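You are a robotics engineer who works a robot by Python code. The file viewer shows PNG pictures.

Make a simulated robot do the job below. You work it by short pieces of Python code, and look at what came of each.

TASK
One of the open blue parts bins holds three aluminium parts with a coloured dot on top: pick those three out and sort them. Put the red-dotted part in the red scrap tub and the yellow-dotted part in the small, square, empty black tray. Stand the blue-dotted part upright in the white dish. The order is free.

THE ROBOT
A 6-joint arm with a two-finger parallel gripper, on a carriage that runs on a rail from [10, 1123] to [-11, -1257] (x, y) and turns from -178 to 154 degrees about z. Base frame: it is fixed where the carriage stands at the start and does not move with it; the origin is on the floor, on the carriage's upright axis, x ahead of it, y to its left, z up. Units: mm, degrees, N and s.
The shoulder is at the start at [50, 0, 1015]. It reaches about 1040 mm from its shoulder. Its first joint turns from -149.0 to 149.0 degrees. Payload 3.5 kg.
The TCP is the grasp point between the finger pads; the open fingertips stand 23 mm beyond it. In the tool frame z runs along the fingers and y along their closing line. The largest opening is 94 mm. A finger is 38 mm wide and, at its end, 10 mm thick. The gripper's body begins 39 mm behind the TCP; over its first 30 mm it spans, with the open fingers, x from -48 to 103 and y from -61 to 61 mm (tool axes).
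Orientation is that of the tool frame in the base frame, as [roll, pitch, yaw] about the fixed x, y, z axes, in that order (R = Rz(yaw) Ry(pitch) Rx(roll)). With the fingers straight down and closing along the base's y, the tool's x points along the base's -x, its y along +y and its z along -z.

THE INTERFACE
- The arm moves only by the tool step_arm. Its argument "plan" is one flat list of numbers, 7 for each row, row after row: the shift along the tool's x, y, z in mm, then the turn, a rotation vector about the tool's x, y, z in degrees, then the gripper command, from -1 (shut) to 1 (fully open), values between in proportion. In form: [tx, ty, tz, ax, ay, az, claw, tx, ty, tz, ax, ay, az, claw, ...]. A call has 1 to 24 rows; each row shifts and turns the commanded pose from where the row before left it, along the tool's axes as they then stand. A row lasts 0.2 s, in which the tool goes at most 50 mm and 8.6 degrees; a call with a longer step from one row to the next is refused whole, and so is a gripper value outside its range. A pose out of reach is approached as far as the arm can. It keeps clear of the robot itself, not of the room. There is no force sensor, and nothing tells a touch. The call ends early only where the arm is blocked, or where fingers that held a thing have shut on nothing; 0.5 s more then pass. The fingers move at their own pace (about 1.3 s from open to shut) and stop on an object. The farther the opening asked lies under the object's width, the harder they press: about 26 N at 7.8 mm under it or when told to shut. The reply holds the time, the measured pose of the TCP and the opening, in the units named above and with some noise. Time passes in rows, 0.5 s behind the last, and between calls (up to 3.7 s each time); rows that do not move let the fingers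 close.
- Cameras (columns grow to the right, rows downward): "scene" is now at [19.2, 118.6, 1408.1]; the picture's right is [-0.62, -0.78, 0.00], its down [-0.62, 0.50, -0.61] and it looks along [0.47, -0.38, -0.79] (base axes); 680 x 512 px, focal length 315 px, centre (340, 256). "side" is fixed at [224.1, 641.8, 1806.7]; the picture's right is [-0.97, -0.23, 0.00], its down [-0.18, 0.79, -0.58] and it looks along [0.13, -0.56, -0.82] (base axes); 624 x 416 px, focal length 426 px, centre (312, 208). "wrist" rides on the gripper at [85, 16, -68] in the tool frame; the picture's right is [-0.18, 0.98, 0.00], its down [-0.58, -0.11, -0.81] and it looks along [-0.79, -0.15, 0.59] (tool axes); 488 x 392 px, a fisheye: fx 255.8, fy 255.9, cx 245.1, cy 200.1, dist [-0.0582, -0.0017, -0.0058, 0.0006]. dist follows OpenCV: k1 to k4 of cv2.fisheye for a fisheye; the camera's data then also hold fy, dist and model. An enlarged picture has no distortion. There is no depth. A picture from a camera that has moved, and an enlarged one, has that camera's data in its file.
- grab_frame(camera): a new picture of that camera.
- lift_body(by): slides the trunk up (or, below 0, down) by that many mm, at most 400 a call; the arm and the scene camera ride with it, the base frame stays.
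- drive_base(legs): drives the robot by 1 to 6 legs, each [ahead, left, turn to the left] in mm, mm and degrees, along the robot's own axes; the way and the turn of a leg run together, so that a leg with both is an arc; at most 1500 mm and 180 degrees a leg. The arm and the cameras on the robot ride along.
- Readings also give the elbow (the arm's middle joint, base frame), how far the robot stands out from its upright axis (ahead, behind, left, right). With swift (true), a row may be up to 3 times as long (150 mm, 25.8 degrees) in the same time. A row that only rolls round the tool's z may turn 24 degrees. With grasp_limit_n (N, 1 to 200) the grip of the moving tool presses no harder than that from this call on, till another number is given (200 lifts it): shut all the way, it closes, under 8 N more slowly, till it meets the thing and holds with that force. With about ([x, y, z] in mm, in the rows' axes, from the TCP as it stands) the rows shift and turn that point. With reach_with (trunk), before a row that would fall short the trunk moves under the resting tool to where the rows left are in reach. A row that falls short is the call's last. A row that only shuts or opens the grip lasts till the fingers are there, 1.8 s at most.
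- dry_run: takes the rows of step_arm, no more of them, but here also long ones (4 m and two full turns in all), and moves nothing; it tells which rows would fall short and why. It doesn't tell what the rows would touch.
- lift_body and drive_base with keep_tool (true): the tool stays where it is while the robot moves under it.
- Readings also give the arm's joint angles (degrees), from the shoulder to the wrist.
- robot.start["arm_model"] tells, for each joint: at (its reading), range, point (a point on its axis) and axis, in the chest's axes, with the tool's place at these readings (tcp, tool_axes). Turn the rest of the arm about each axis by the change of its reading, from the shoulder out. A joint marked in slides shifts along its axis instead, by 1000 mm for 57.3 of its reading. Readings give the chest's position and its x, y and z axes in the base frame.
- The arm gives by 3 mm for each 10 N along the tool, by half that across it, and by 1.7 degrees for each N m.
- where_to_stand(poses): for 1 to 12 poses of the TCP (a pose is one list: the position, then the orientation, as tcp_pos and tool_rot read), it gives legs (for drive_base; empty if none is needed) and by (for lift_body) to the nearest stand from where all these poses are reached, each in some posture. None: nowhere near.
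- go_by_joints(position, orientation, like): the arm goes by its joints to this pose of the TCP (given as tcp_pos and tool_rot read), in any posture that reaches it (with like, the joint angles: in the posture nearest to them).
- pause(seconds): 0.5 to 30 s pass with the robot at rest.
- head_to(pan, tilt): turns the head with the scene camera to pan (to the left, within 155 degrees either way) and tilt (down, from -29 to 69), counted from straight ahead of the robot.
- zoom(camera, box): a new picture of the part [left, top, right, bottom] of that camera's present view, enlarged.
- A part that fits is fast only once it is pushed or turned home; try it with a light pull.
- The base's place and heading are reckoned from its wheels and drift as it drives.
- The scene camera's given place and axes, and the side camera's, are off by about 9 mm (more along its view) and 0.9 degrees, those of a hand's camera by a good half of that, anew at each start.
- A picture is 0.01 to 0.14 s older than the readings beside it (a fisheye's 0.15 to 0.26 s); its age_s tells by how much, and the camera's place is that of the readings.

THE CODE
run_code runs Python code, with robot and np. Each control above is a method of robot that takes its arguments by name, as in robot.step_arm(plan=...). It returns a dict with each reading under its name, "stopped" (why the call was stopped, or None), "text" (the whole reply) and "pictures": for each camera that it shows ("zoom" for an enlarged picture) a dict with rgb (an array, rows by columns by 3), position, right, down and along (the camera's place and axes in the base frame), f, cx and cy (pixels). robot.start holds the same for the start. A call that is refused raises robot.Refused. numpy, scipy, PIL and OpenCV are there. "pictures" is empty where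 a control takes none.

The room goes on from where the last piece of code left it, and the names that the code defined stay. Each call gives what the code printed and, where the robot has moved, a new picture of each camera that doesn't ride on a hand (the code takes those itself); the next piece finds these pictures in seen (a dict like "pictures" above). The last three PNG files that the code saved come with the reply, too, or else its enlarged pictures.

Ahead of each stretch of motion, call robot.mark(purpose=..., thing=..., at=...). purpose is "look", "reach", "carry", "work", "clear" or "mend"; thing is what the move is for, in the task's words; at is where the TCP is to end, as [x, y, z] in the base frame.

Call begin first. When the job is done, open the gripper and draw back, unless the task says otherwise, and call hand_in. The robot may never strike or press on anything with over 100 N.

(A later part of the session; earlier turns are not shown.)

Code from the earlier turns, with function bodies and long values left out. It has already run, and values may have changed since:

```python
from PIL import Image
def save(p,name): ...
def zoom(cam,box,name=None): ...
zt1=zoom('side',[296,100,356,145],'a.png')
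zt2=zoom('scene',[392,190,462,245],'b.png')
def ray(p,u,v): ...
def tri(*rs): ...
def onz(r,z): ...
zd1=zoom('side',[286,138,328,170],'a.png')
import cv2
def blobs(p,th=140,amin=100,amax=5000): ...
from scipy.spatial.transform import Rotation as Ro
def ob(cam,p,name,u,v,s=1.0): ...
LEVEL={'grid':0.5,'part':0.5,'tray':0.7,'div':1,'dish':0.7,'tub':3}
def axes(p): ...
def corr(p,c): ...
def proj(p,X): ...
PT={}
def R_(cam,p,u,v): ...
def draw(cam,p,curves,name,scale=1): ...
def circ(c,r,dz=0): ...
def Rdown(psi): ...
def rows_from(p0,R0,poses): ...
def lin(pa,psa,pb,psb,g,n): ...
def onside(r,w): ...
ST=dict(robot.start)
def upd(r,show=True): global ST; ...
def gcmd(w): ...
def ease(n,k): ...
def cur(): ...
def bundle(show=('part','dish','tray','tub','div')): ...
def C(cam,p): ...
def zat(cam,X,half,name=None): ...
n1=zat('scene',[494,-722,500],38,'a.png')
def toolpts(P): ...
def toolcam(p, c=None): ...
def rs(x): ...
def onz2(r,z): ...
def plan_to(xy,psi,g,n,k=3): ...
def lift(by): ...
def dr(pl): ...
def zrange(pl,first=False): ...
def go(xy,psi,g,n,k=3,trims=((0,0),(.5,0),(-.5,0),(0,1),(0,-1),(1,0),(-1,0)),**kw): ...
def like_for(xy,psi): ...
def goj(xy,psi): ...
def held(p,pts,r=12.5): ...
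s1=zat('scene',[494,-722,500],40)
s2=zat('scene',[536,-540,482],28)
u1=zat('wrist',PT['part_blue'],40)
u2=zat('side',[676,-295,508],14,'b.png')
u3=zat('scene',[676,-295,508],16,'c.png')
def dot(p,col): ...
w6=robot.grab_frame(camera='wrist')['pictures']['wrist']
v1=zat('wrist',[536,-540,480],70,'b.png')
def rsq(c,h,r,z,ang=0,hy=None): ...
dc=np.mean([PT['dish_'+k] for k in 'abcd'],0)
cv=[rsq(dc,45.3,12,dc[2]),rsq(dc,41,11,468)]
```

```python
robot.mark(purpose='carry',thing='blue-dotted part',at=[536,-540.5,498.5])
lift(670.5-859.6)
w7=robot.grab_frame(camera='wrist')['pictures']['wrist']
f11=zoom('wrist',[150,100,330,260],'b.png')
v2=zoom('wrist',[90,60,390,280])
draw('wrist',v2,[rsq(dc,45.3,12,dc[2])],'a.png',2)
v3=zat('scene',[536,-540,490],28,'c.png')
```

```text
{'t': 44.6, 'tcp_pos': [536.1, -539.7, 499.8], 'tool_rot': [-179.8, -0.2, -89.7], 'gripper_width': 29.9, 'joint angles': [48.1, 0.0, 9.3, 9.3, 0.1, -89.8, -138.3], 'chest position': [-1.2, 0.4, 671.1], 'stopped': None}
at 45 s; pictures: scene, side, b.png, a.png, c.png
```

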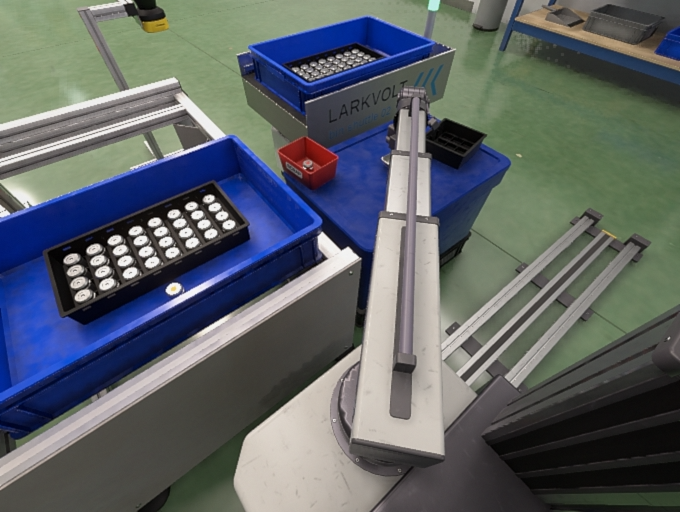

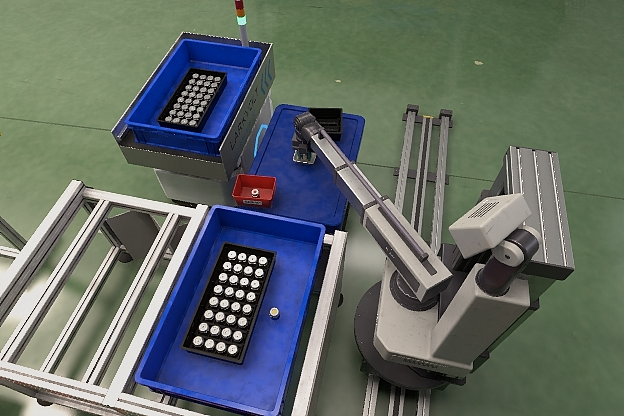

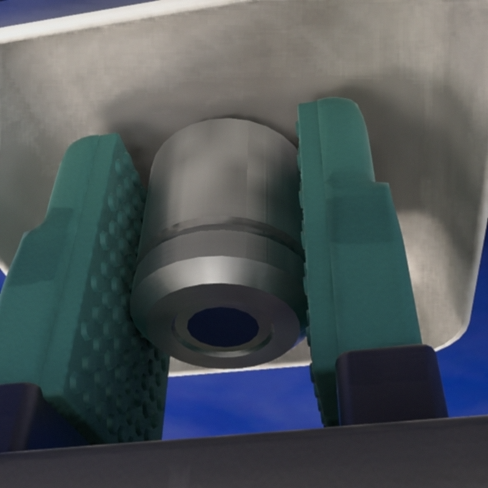

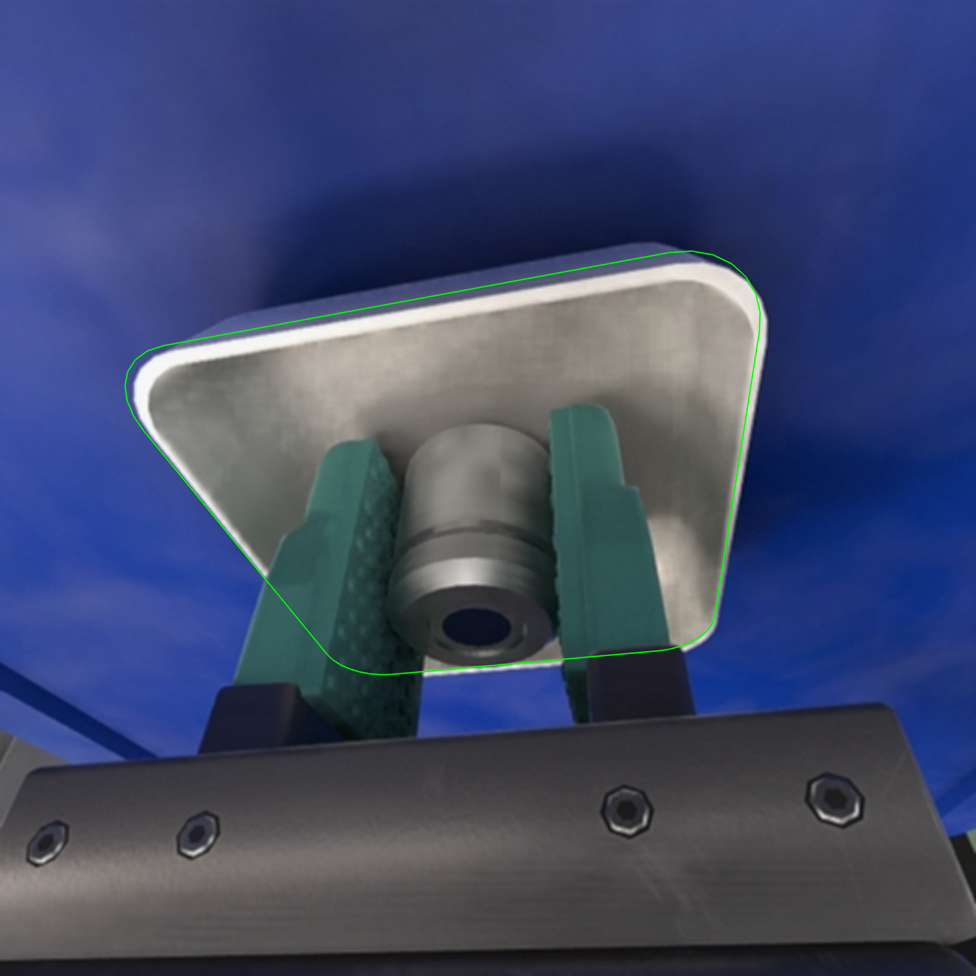

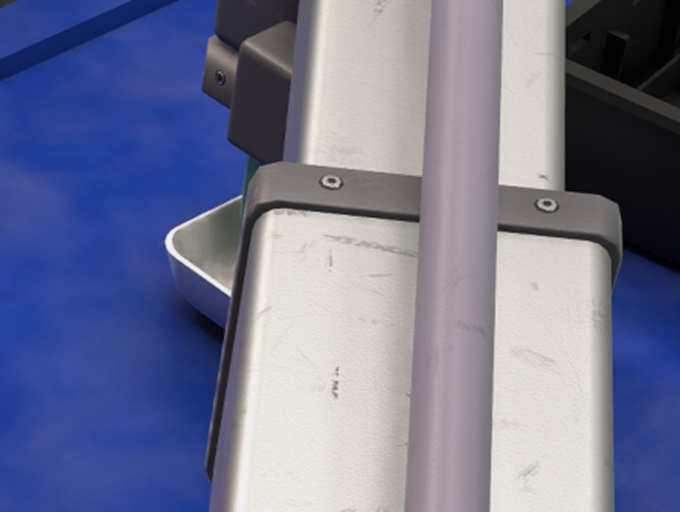

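```python
robot.mark(purpose='clear',thing='blue-dotted part',at=[536,-540.5,684])
upd(robot.step_arm(plan=[0,0,0,0,0,0,gcmd(47)]))
f12=zoom('wrist',[150,100,330,260],'a.png')
lift(185)
v4=zat('wrist',[536,-540,490],70,'b.png')
print(dot(v4,'blue'))
```

```text
{'t': 45.3, 'tcp_pos': [536.8, -539.9, 498.8], 'tool_rot': [-179.9, -0.1, -90.1], 'gripper_width': 47.0, 'joint angles': [48.0, 0.0, 9.3, 9.3, 0.1, -89.9, -138.1], 'chest position': [-0.8, -0.0, 670.9], 'stopped': None}
{'t': 48.0, 'tcp_pos': [536.5, -540.3, 682.9], 'tool_rot': [-179.9, -0.1, -90.2], 'gripper_width': 47.0, 'joint angles': [48.0, 0.0, 9.3, 9.3, 0.0, -89.9, -138.1], 'chest position': [0.0, -0.9, 855.9], 'stopped': None}
[(247.5, 276.3, 1008)]
at 48 s; pictures: scene, side, a.png, b.png
```

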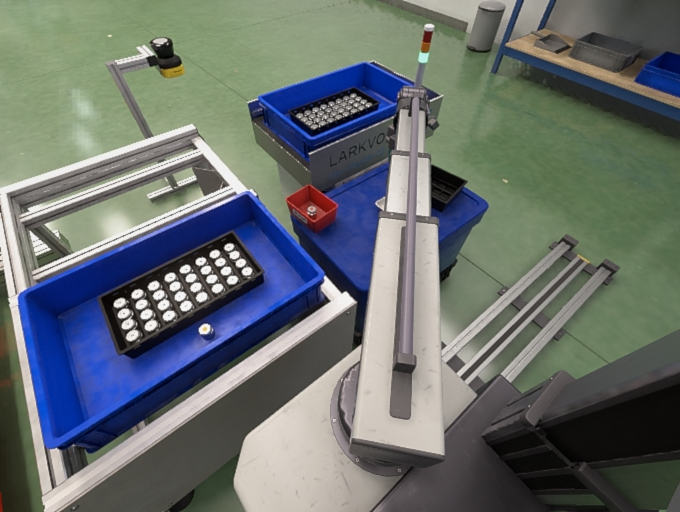

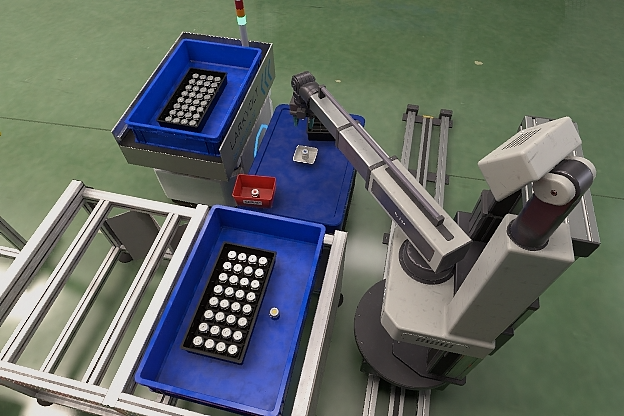

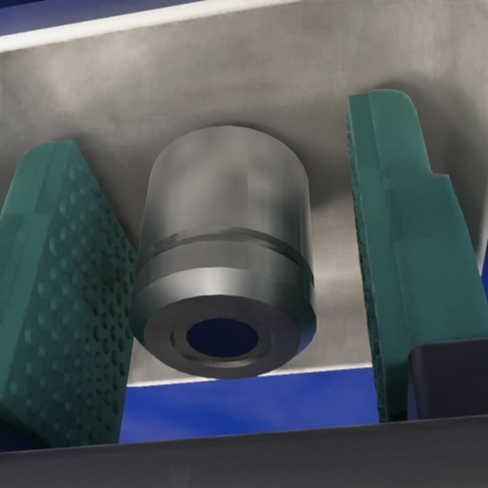

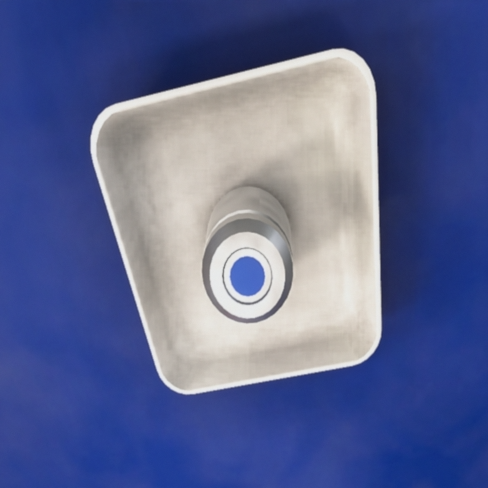

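```python
ob('wrist',f12,'indish',222.5,337.5,3);ob('wrist',v4,'indish',247.5,276.3,1)
robot.mark(purpose='reach',thing='yellow-dotted part',at=[466.3,170.3,543])
goj([466.3,170.3],350)
u4=zat('side',[536,-540,500],16,'a.png');u5=zat('scene',[536,-540,500],20,'b.png')
print(dot(u4,'blue'),dot(u5,'blue'))
save(s1,'c.png')
for n in PT:
    if n.startswith(('tray','div','tb')): print(n,proj(C('scene',s1),PT[n]).round(1))
```

```text
{'t': 50.9, 'tcp_pos': [465.3, 170.1, 684.8], 'tool_rot': [179.8, -0.2, -10.2], 'gripper_width': 47.0, 'joint angles': [-22.4, 0.0, 1.4, 1.4, -0.2, -90.0, -147.4], 'chest position': [0.0, -0.9, 855.9], 'stopped': None}
[(306.1, 191.9, 723), (396.3, 358.8, 154)] [(338.6, 232.0, 924)]
div_a [306.  191.7]
div_b [365.2 217.6]
div_c [427.9 244.1]
div_d [495.4 271. ]
div_e [334.3 245.2]
div_f [398.4 272.7]
div_g [324.7 252.4]
div_h [389.  279.9]
div_i [292.2 280.9]
div_j [357.3 310.7]
tray_a [305.5  98.2]
tray_b [576.7 206.3]
tray_c [425.  350.9]
tray_d [141.9 225.6]
tb_c [383.9 432.6]
tb_d [142.7 322.3]
at 51 s; pictures: scene, side, a.png, b.png, c.png
```

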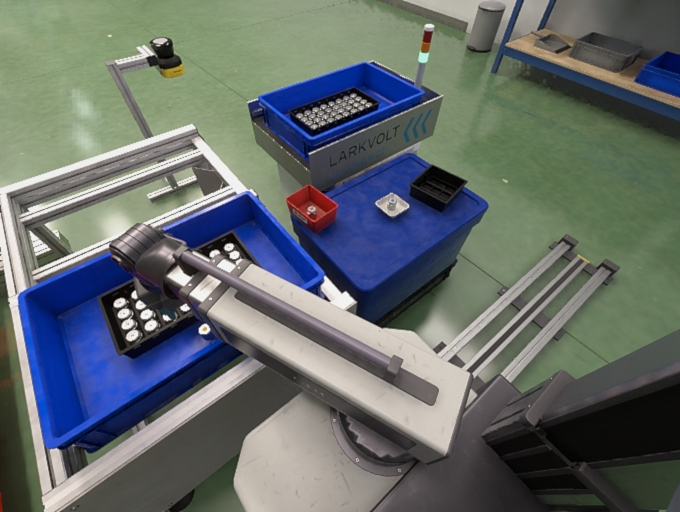

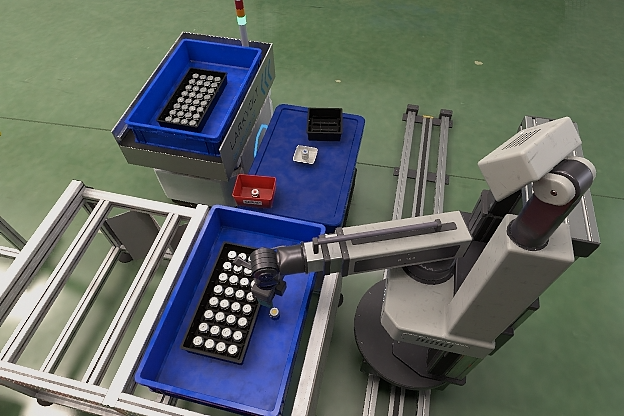

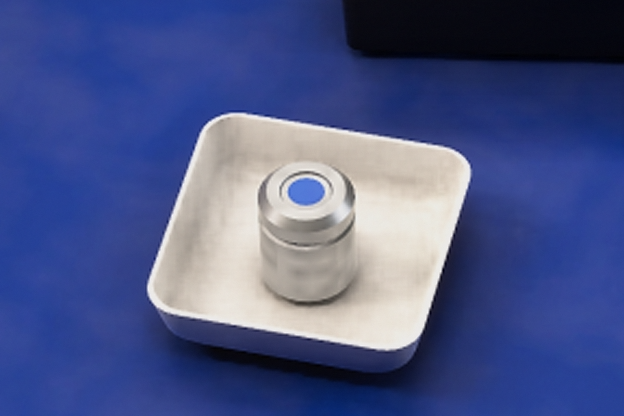

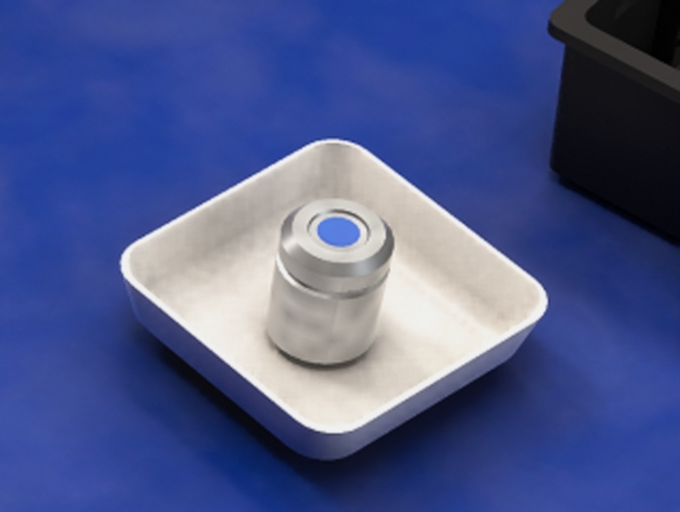

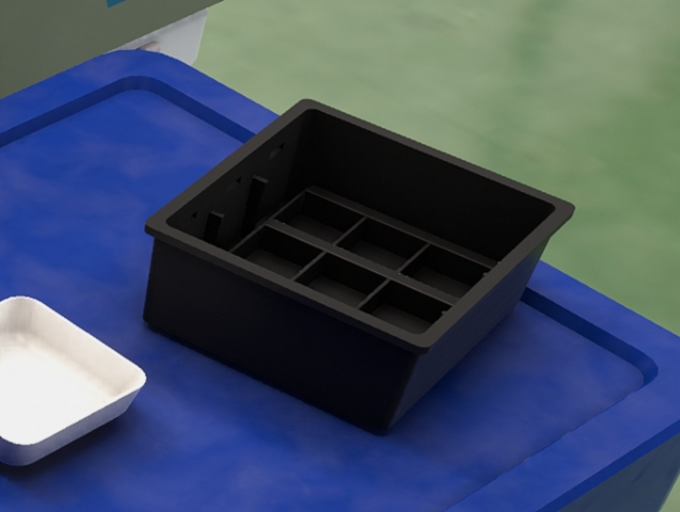

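```python
ob('side',u4,'indish',306.1,191.9,1.2);ob('scene',u5,'indish',338.6,232,1.2)
for n,uv in [('tray_a',(305,97.5)),('tray_b',(578,206)),('tray_c',(426,350)),('tray_d',(142,225)),('div_b',(365,218)),('div_c',(428,244)),('div_e',(335,245)),('div_f',(398,272.5)),('div_g',(326,252)),('div_h',(389,280)),('div_i',(293,280)),('div_j',(358,310))]: ob('scene',s1,n,*uv,2.5)
bundle(('indish','dish','tray','tb','div'))
robot.mark(purpose='reach',thing='yellow-dotted part',at=[466.3,170.3,543])
lift(715.3-856.0)
f13=zoom('wrist',[150,100,330,260],'a.png')
upd(robot.step_arm(plan=[0,0,0,0,0,0,-1]*3))
assert 27<ST['gripper_width']<33
f14=zoom('wrist',[150,100,330,260],'b.png')
robot.mark(purpose='carry',thing='yellow-dotted part',at=[494,-726,513])
lift(148)
f15=zoom('wrist',[150,100,330,260],'c.png')
```

```text
side [ 0.31 -0.27  0.5  -3.27 -1.88  3.07] [0.12 0.12 0.12 3.25 3.4  2.54]
scene [  0.21   0.25  -0.47   3.9   -0.45 -11.31] [0.1  0.11 0.09 1.94 1.9  1.48]
wrist [ 0.02 -0.14 -0.07  4.74 -0.81  3.57] [0.15 0.12 0.11 0.72 0.77 1.04]
dish_a [ 577.8 -581.5  490.5] [1.7 2.3 2.4]
dish_b [ 494.5 -581.8  490.5] [1.5 2.3 2.4]
dish_c [ 493.8 -499.   490.6] [1.5 2.1 2.4]
dish_d [ 578.1 -499.6  490.5] [1.7 2.1 2.4]
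div_a [ 557.5 -776.4  484.9] [1.5 2.6 2.5]
div_b [ 522.2 -781.8  485. ] [1.5 2.6 2.5]
div_c [ 486.6 -788.5  484.9] [1.4 2.7 2.5]
div_d [ 450.1 -796.5  484.8] [1.5 2.7 2.5]
div_e [ 515.6 -749.   484.9] [1.5 2.5 2.5]
div_f [ 479.7 -755.8  484.8] [1.4 2.6 2.5]
div_g [ 514.4 -740.1  484.9] [1.4 2.5 2.5]
div_h [ 478.5 -746.8  484.8] [1.4 2.5 2.5]
div_i [ 508.2 -707.2  484.9] [1.4 2.4 2.5]
div_j [ 471.3 -713.3  484.7] [1.4 2.4 2.5]
indish [ 536.9 -539.9  508. ] [0.7 0.9 1.2]
tb_c [ 412.4 -669.1  466.8] [1.9 3.8 3.9]
tb_d [ 546.3 -643.1  466.7] [2.4 3.8 3.8]
tray_a [ 582.4 -790.2  521.7] [1.7 2.9 2.5]
tray_b [ 432.4 -817.7  521.8] [1.5 3.  2.5]
tray_c [ 403.2 -661.2  521.8] [1.4 2.5 2.5]
tray_d [ 553.4 -633.5  521.7] [1.6 2.4 2.5]
rms 0.2867139556600756 max 1.5814212059871702
{'t': 53.0, 'tcp_pos': [466.5, 170.0, 543.5], 'tool_rot': [180.0, 0.1, -9.8], 'gripper_width': 47.0, 'joint angles': [-22.3, 0.0, 1.4, 1.4, 0.0, -90.0, -147.9], 'chest position': [0.5, 0.0, 715.2], 'stopped': None}
{'t': 54.4, 'tcp_pos': [466.5, 170.1, 543.6], 'tool_rot': [180.0, 0.1, -9.8], 'gripper_width': 30.3, 'joint angles': [-22.3, 0.0, 1.4, 1.4, 0.0, -90.0, -147.9], 'chest position': [0.5, 0.0, 715.2], 'stopped': None}
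{'t': 56.5, 'tcp_pos': [466.2, 169.1, 690.8], 'tool_rot': [179.9, 0.1, -9.8], 'gripper_width': 30.3, 'joint angles': [-22.3, 0.0, 1.4, 1.4, 0.0, -90.0, -147.9], 'chest position': [0.5, 0.1, 864.2], 'stopped': None}
at 57 s; pictures: scene, side, a.png, b.png, c.png
```

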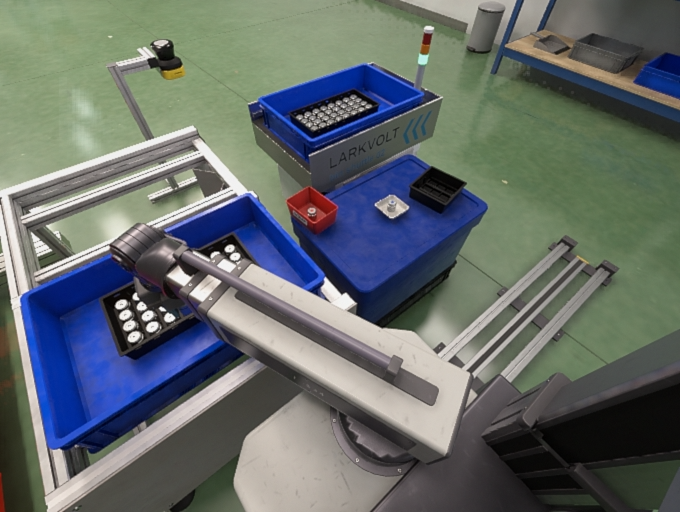

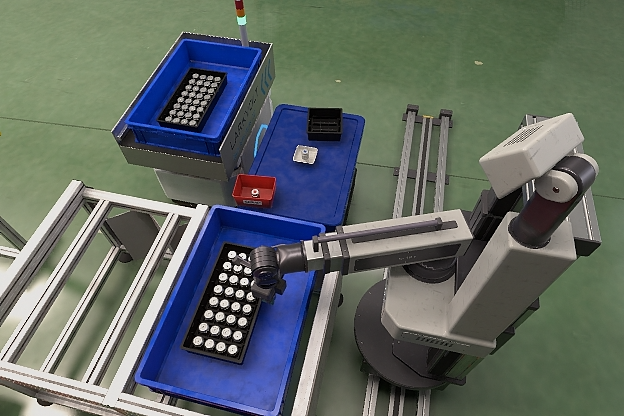

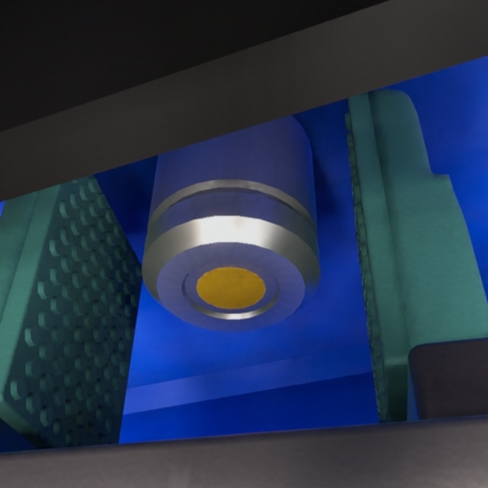

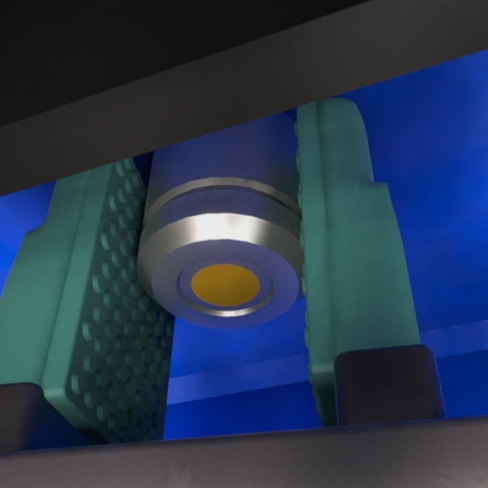

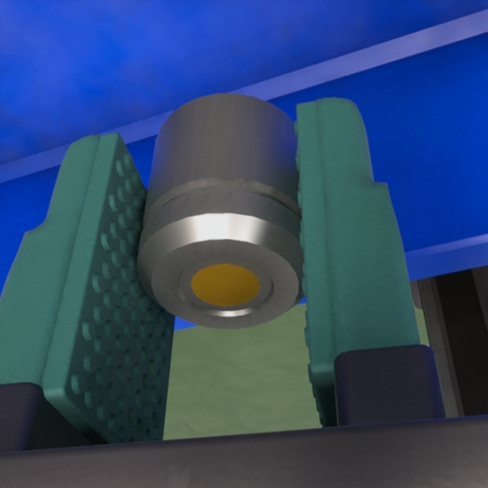

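```python
robot.mark(purpose='carry',thing='yellow-dotted part',at=[492.5,-725.5,512])
goj([492.5,-725.5],280.4)
t1=zat('wrist',[493,-726,490],75,'a.png')
assert np.linalg.norm(np.array(ST['tcp_pos'][:2])-[492.5,-725.5])<4 and ST['gripper_width']>27
lift(-130)
t2=zat('wrist',[493,-726,488],95)
def bright(p,g=0.5):
    q=dict(p);q['rgb']=(255*(np.asarray(p['rgb'])/255.)**g).astype('uint8');return q
cell=[PT['div_'+k] for k in 'ghjig']
draw('wrist',bright(t1),[cell,[PT['tray_'+k] for k in 'abcda']],'a.png',2)
draw('wrist',bright(t2),[cell,[PT['tray_'+k] for k in 'abcda']],'b.png',2)
f16=zoom('wrist',[150,100,330,260],'c.png')
```

```text
{'t': 60.0, 'tcp_pos': [492.8, -725.9, 690.8], 'tool_rot': [180.0, 0.2, -79.5], 'gripper_width': 30.3, 'joint angles': [58.6, 0.0, 12.9, 12.9, 0.0, -90.1, -159.1], 'chest position': [0.4, -0.0, 864.1], 'stopped': None}
{'t': 62.0, 'tcp_pos': [492.7, -725.5, 561.3], 'tool_rot': [180.0, 0.2, -79.5], 'gripper_width': 30.3, 'joint angles': [58.6, 0.0, 12.9, 12.9, 0.0, -90.1, -159.1], 'chest position': [-0.7, 1.3, 733.3], 'stopped': None}
at 62 s; pictures: scene, side, a.png, b.png, c.png
```

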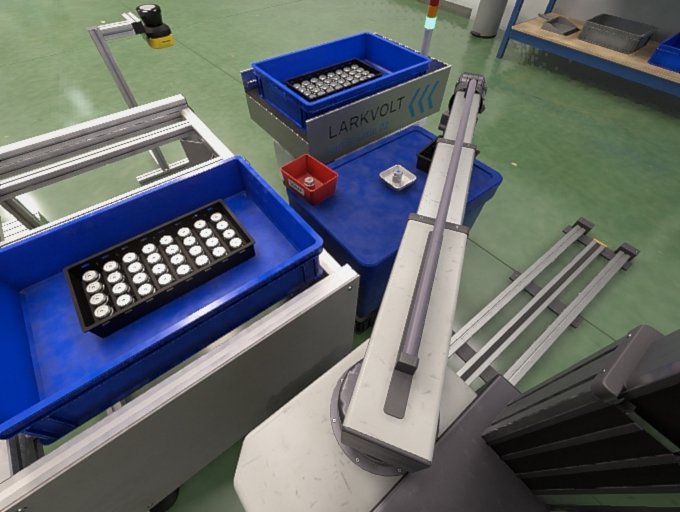

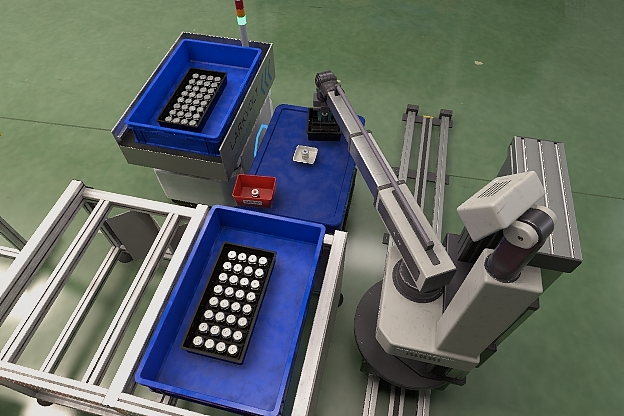

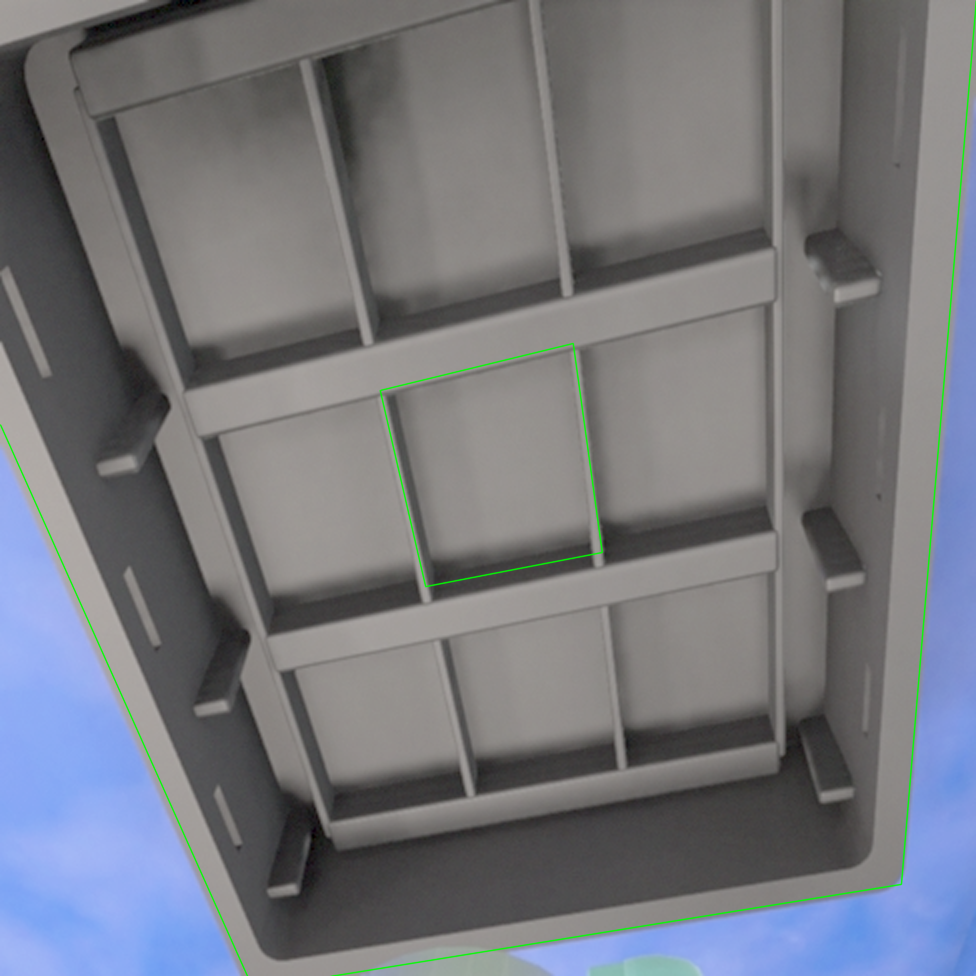

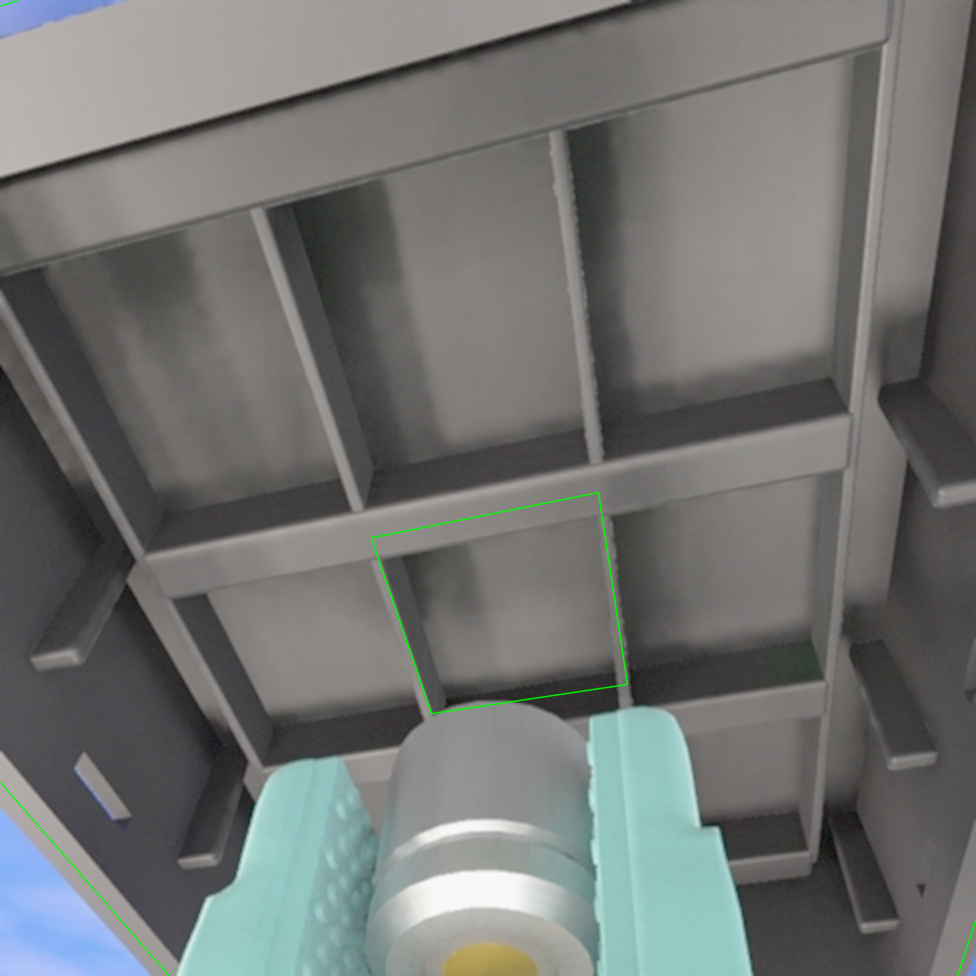

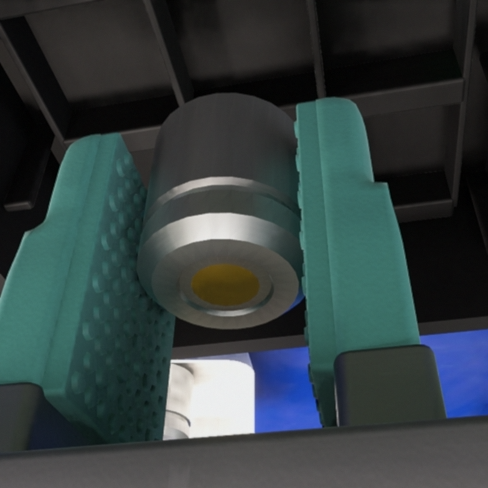

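```python
A={'e':(368,345),'f':(568,295),'g':(384,396),'h':(575,350),'j':(599,567),'b':(306,61),'e0':(182,393),'f1':(778,248),'i':(427,602)}
B={'e':(358,511),'f':(596,462),'g':(378,562),'h':(606,517),'j':(626,707),'b':(260,208),'e0':(140,557),'f1':(854,414),'c':(557,131)}
qa=toolcam(t1);qa['position']=qa['position']+[0,0,-130];qb=toolcam(t2)
for k in B:
    if k in A: print(k,tri(ray(qa,*np.array(A[k])/2),ray(qb,*np.array(B[k])/2)))
for z in (70,73,76):
    P={k:onz2(ray(qb,*np.array(v)/2),z) for k,v in B.items()}
    print(z,'pitch',round(np.linalg.norm(P['e0']-P['f1'])/3,2),round(P['c'][0]-P['h'][0],2),round(P['f'][0]-P['j'][0],2),'centre',round((P['h'][0]+P['j'][0])/2,2),round((P['g'][1]+P['h'][1])/2,2),'len',round(P['h'][0]-P['j'][0],1))
    o,d=ray(qb,833/2,380/2);t=(P['f1'][0]-o[0])/d[0];print('   floor',(o+t*d).round(1))
G=np.array([[PT[f'grid_{i}{j}'] for j in range(4)] for i in range(8)]);print(np.diff(G[...,0],axis=1).mean(),np.diff(G[...,1],axis=0).mean())
h,e=held(f16,[(152,283),(299,285),(226,240),(226,328),(171,254),(282,257),(173,314),(279,314)]);print(h,e)
q=toolcam(f16);print(onz(ray(q,226,285),543.3-542.5))
draw_im=bright(f16,0.7)['rgb'];im=cv2.resize(draw_im,None,fx=2,fy=2,interpolation=cv2.INTER_CUBIC)
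for cc in (circ(h,12.5),circ(h,15,33)): cv2.polylines(im,[np.round((proj(q,cc)*2-.5)*16).astype(np.int32)],False,(0,255,0),1,cv2.LINE_AA,4)
Image.fromarray(im).save('a.png')
```

```text
e (array([ 27.1, -17.5,  68.4]), [0.2, 0.2])
f (array([27.5, 18.2, 67.5]), [0.1, 0.1])
g (array([ 20. , -16.6,  66.8]), [0.1, 0.1])
h (array([20. , 18.5, 67. ]), [0.1, 0.1])
j (array([-16.2,  18.1,  71.7]), [0.1, 0.1])
b (array([ 61.3, -17.3,  69.8]), [0.3, 0.3])
e0 (array([ 26.7, -52.9,  68.5]), [0.1, 0.1])
f1 (array([26.3, 53.8, 69.5]), [0.3, 0.3])
70 pitch 35.78 42.31 41.43 centre 1.84 0.57 len 33.6
   floor [26.  53.3 82.4]
73 pitch 36.57 43.25 42.35 centre 0.06 0.13 len 34.4
   floor [24.7 54.  85.6]
76 pitch 37.37 44.18 43.27 centre -1.71 -0.31 len 35.1
   floor [23.5 54.8 88.9]
36.6224235921217 -43.08246087005883
[-0.10941911 -1.23751307 -0.16458533] [ 0.12  0.22 -0.12 -0.1  -0.2   0.14  0.18 -0.26]
[-0.5 -1.3  0.8]
at 62 s; pictures: a.png
```

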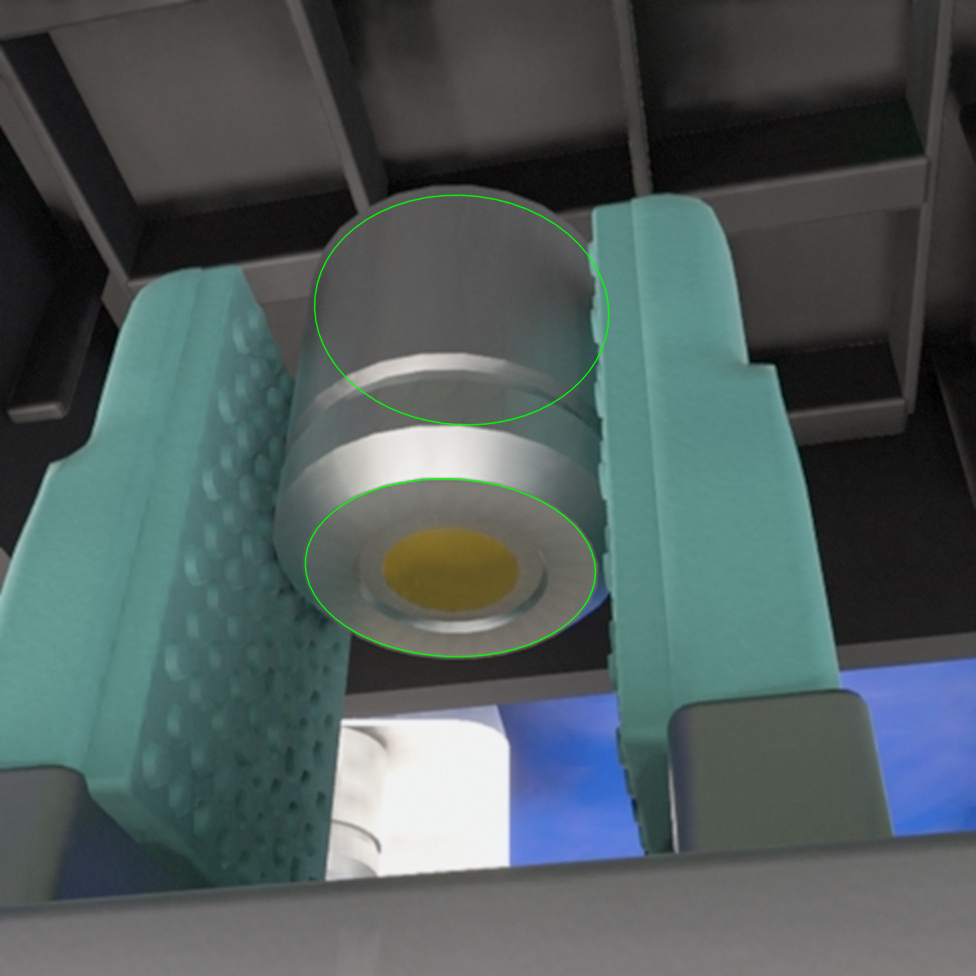

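```python
robot.mark(purpose='carry',thing='yellow-dotted part',at=[491.4,-725.8,513.5])
upd(robot.step_arm(plan=[0.3,1.3,0,0,0,0,-1]))
lift(-32)
t3=zoom('wrist',[130,60,350,240])
Image.fromarray(cv2.resize(bright(t3,0.55)['rgb'],None,fx=2,fy=2,interpolation=cv2.INTER_CUBIC)).save('a.png')
im=cv2.resize(bright(t3,0.55)['rgb'],None,fx=2,fy=2,interpolation=cv2.INTER_CUBIC);q=toolcam(t3)
cv2.polylines(im,[np.round((proj(q,circ([-.2,-1.25,41],15.5))*2-.5)*16).astype(np.int32)],False,(0,255,0),1,cv2.LINE_AA,4)
Image.fromarray(im).save('b.png')
t4=zat('side',[492,-726,500],22);save(bright(t4,0.55),'c.png')
```

```text
{'t': 62.4, 'tcp_pos': [491.6, -726.9, 560.7], 'tool_rot': [180.0, 0.2, -79.5], 'gripper_width': 30.3, 'joint angles': [58.7, 0.0, 12.9, 12.9, 0.0, -90.1, -159.2], 'chest position': [-0.7, 1.3, 733.3], 'stopped': None}
{'t': 63.4, 'tcp_pos': [491.1, -727.7, 528.6], 'tool_rot': [180.0, 0.2, -79.5], 'gripper_width': 30.3, 'joint angles': [58.7, 0.0, 12.9, 12.9, 0.0, -90.1, -159.2], 'chest position': [-1.1, -0.4, 701.4], 'stopped': None}
at 63 s; pictures: scene, side, a.png, b.png, c.png
```

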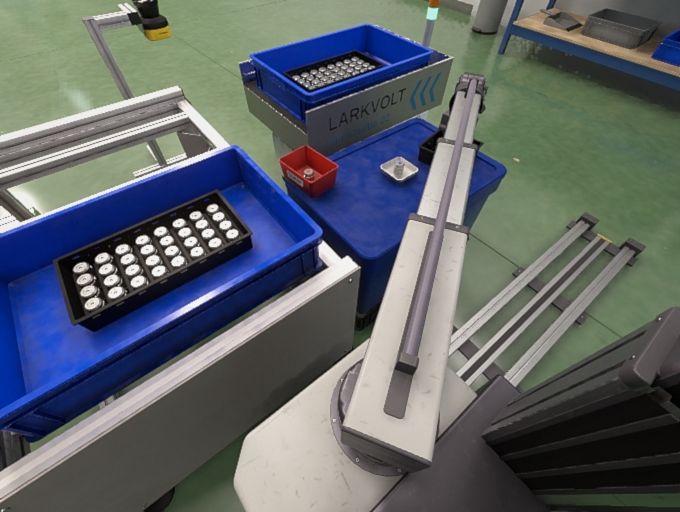

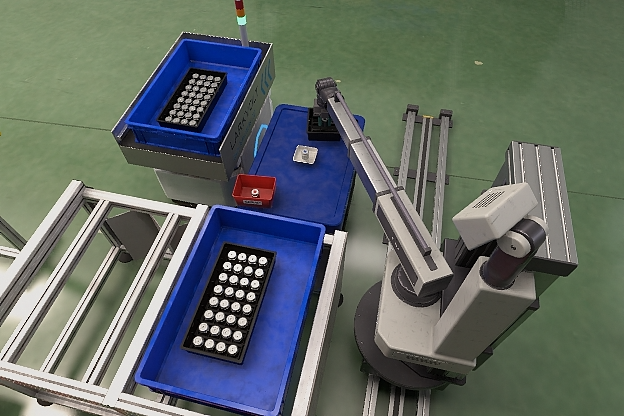

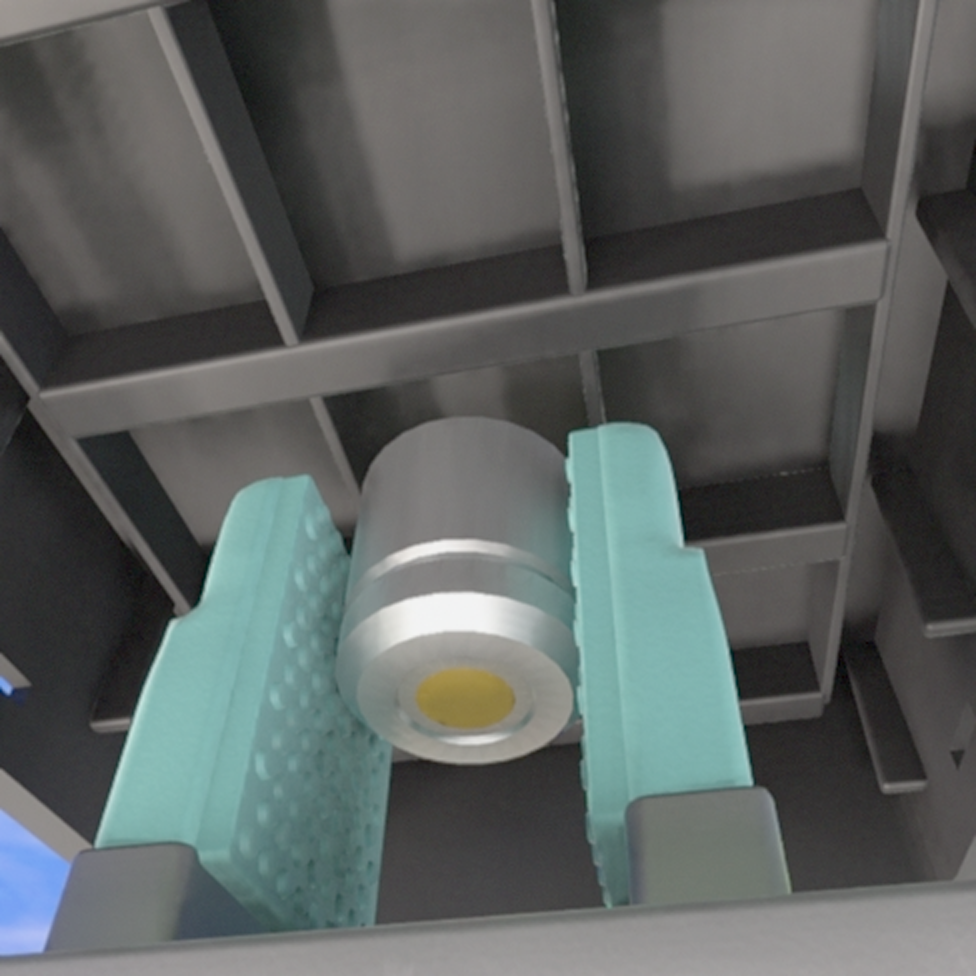

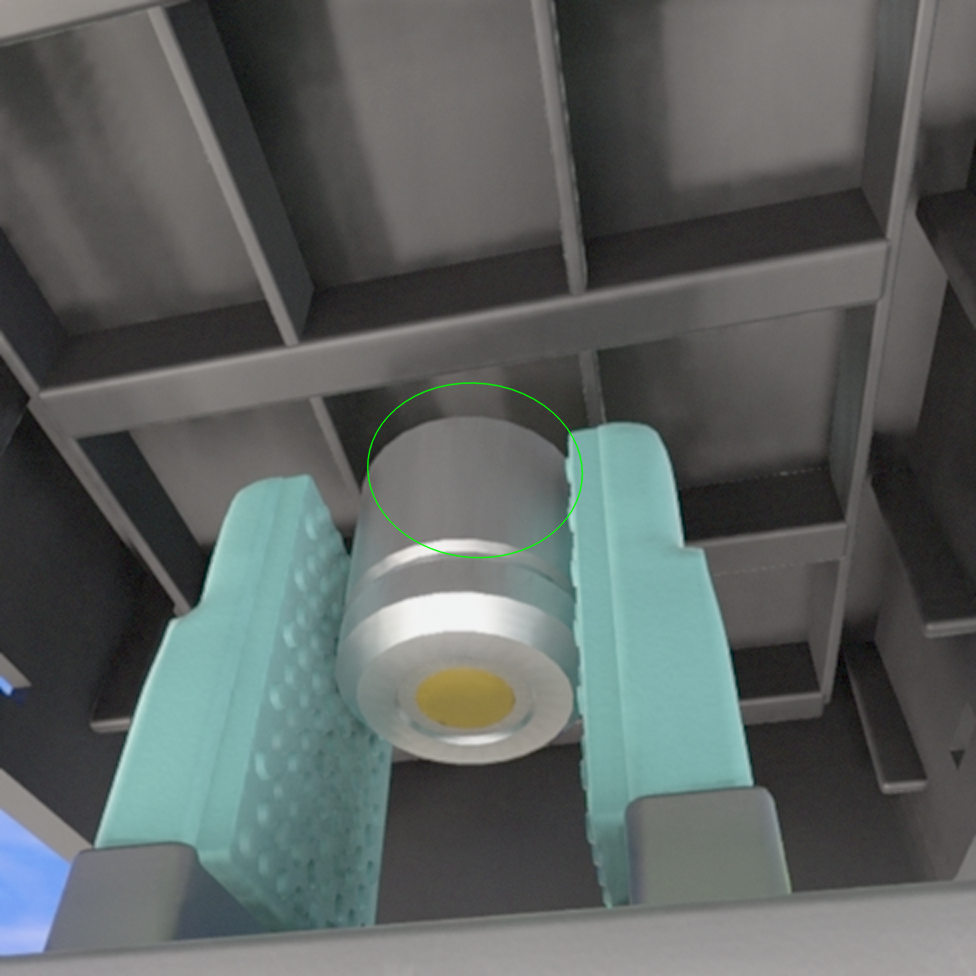

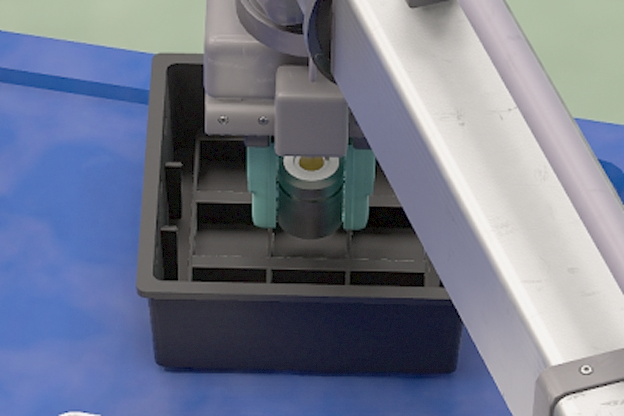

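```python
D={'e':(292,344),'f':(577,293),'g':(316,399),'h':(587,352),'e0':(33,397),'f1':(894,240),'j1':(850,521)}
q=toolcam(t3)
for z in (38,40,41,43):
    P={k:onz2(ray(q,*np.array(v)/2),z) for k,v in D.items()}
    print(z,'pitch',round(np.linalg.norm(P['e0']-P['f1'])/3,2),round(P['f1'][0]-P['j1'][0],2),'edges',P['g'][0].round(1),P['h'][0].round(1),P['j1'][0].round(1),'cy',round((P['g'][1]+P['h'][1])/2,2))
qb=toolcam(t2);qb['position']=qb['position']+[-.3,-1.3,-32]
for k in D:
    if k in B: print(k,tri(ray(q,*np.array(D[k])/2),ray(qb,*np.array(B[k])/2)))
```

```text
38 pitch 35.56 41.19 edges 18.3 18.5 -15.5 cy -0.5
40 pitch 36.24 41.99 edges 17.1 17.2 -17.4 cy -0.9
41 pitch 36.59 42.39 edges 16.5 16.6 -18.4 cy -1.1
43 pitch 37.28 43.19 edges 15.3 15.4 -20.2 cy -1.5
e (array([ 24.3, -19.9,  41.7]), [0.3, 0.3])
f (array([26.2, 16.8, 37.9]), [0.1, 0.1])
g (array([ 16.8, -19.3,  40.6]), [0.2, 0.2])
h (array([18. , 17.2, 38.8]), [0.0, 0.0])
e0 (array([ 24.6, -55.7,  39.8]), [0.4, 0.4])
f1 (array([25.9, 52.3, 37.6]), [0.0, 0.0])
at 63 s; pictures: none, as the robot has not moved
```

```python
lift(-15)
t5=zoom('wrist',[130,60,350,240])
Image.fromarray(cv2.resize(bright(t5,0.55)['rgb'],None,fx=2,fy=2,interpolation=cv2.INTER_CUBIC)).save('a.png')
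t6=zat('side',[492,-726,500],22);save(bright(t6,0.55),'c.png')
```

```text
{'t': 64.2, 'tcp_pos': [491.1, -727.1, 513.5], 'tool_rot': [180.0, 0.3, -79.5], 'gripper_width': 30.3, 'joint angles': [58.7, 0.0, 12.9, 12.9, 0.0, -90.1, -159.2], 'chest position': [0.1, 0.3, 687.0], 'stopped': None}
at 64 s; pictures: scene, side, a.png, c.png
```

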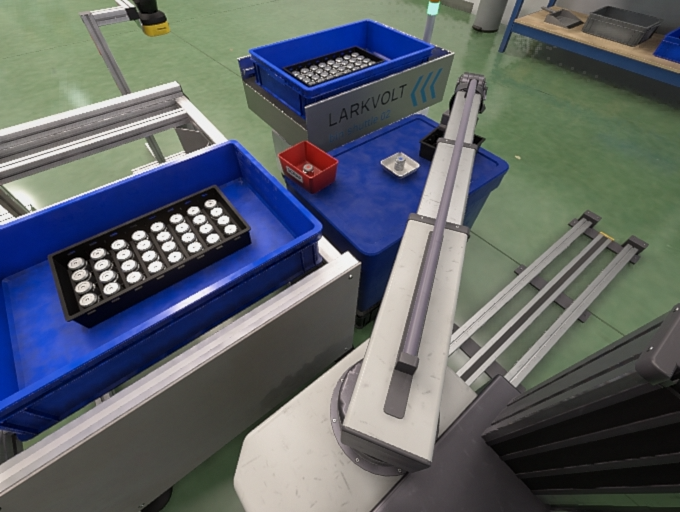

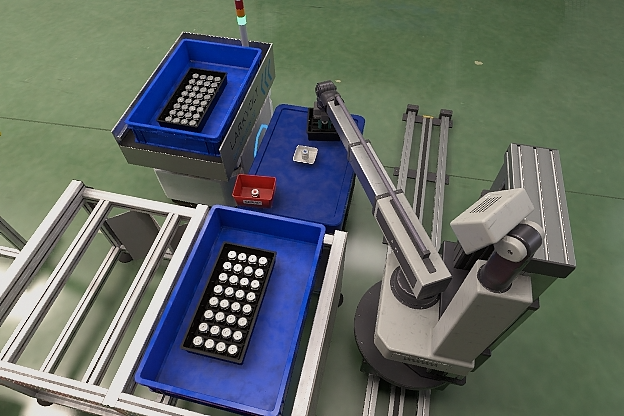

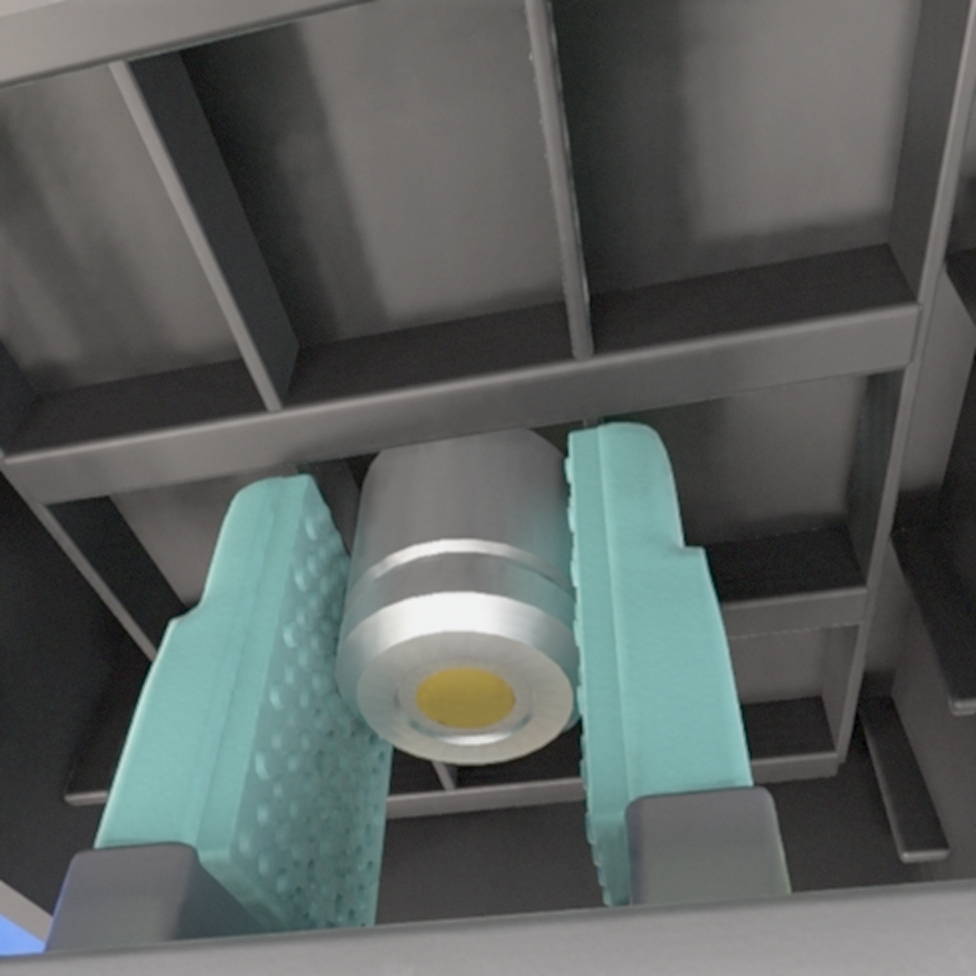

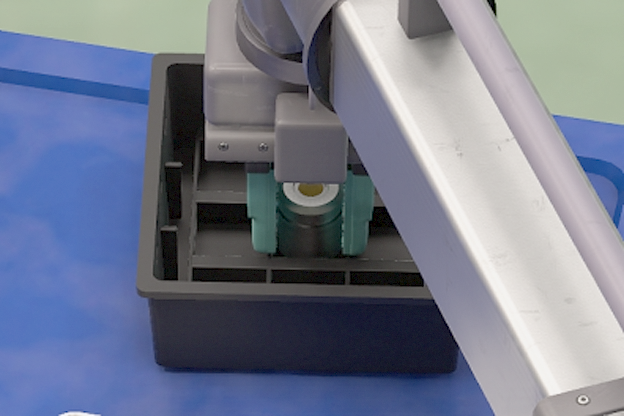

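```python
robot.mark(purpose='clear',thing='yellow-dotted part',at=[491,-726.5,734])
upd(robot.step_arm(plan=[0,0,0,0,0,0,gcmd(76)]))
lift(220)
e1=zat('wrist',[493,-726,490],75);save(bright(e1,0.7),'a.png')
e2=zoom('side',[220,95,370,215],'b.png')
e3=zoom('side',[120,200,360,416],'c.png')
d=dot(e1,'yel');print(d)
e4=zat('side',[492,-726,505],16);d2=dot(e4,'yel');print(d2)
if d and d2: print(tri(R_('wrist',e1,*d[0][:2]),R_('side',e4,*d2[0][:2])))
```

```text
{'t': 65.2, 'tcp_pos': [491.1, -727.1, 513.7], 'tool_rot': [180.0, 0.3, -79.5], 'gripper_width': 75.7, 'joint angles': [58.7, 0.0, 12.9, 12.9, 0.0, -90.2, -159.2], 'chest position': [0.1, 0.3, 687.2], 'stopped': None}
{'t': 68.0, 'tcp_pos': [492.2, -727.2, 734.8], 'tool_rot': [180.0, 0.3, -79.5], 'gripper_width': 75.7, 'joint angles': [58.7, 0.0, 12.9, 12.9, 0.0, -90.1, -159.2], 'chest position': [0.8, -0.9, 905.2], 'stopped': None}
[]
[]
at 68 s; pictures: scene, side, a.png, b.png, c.png
```

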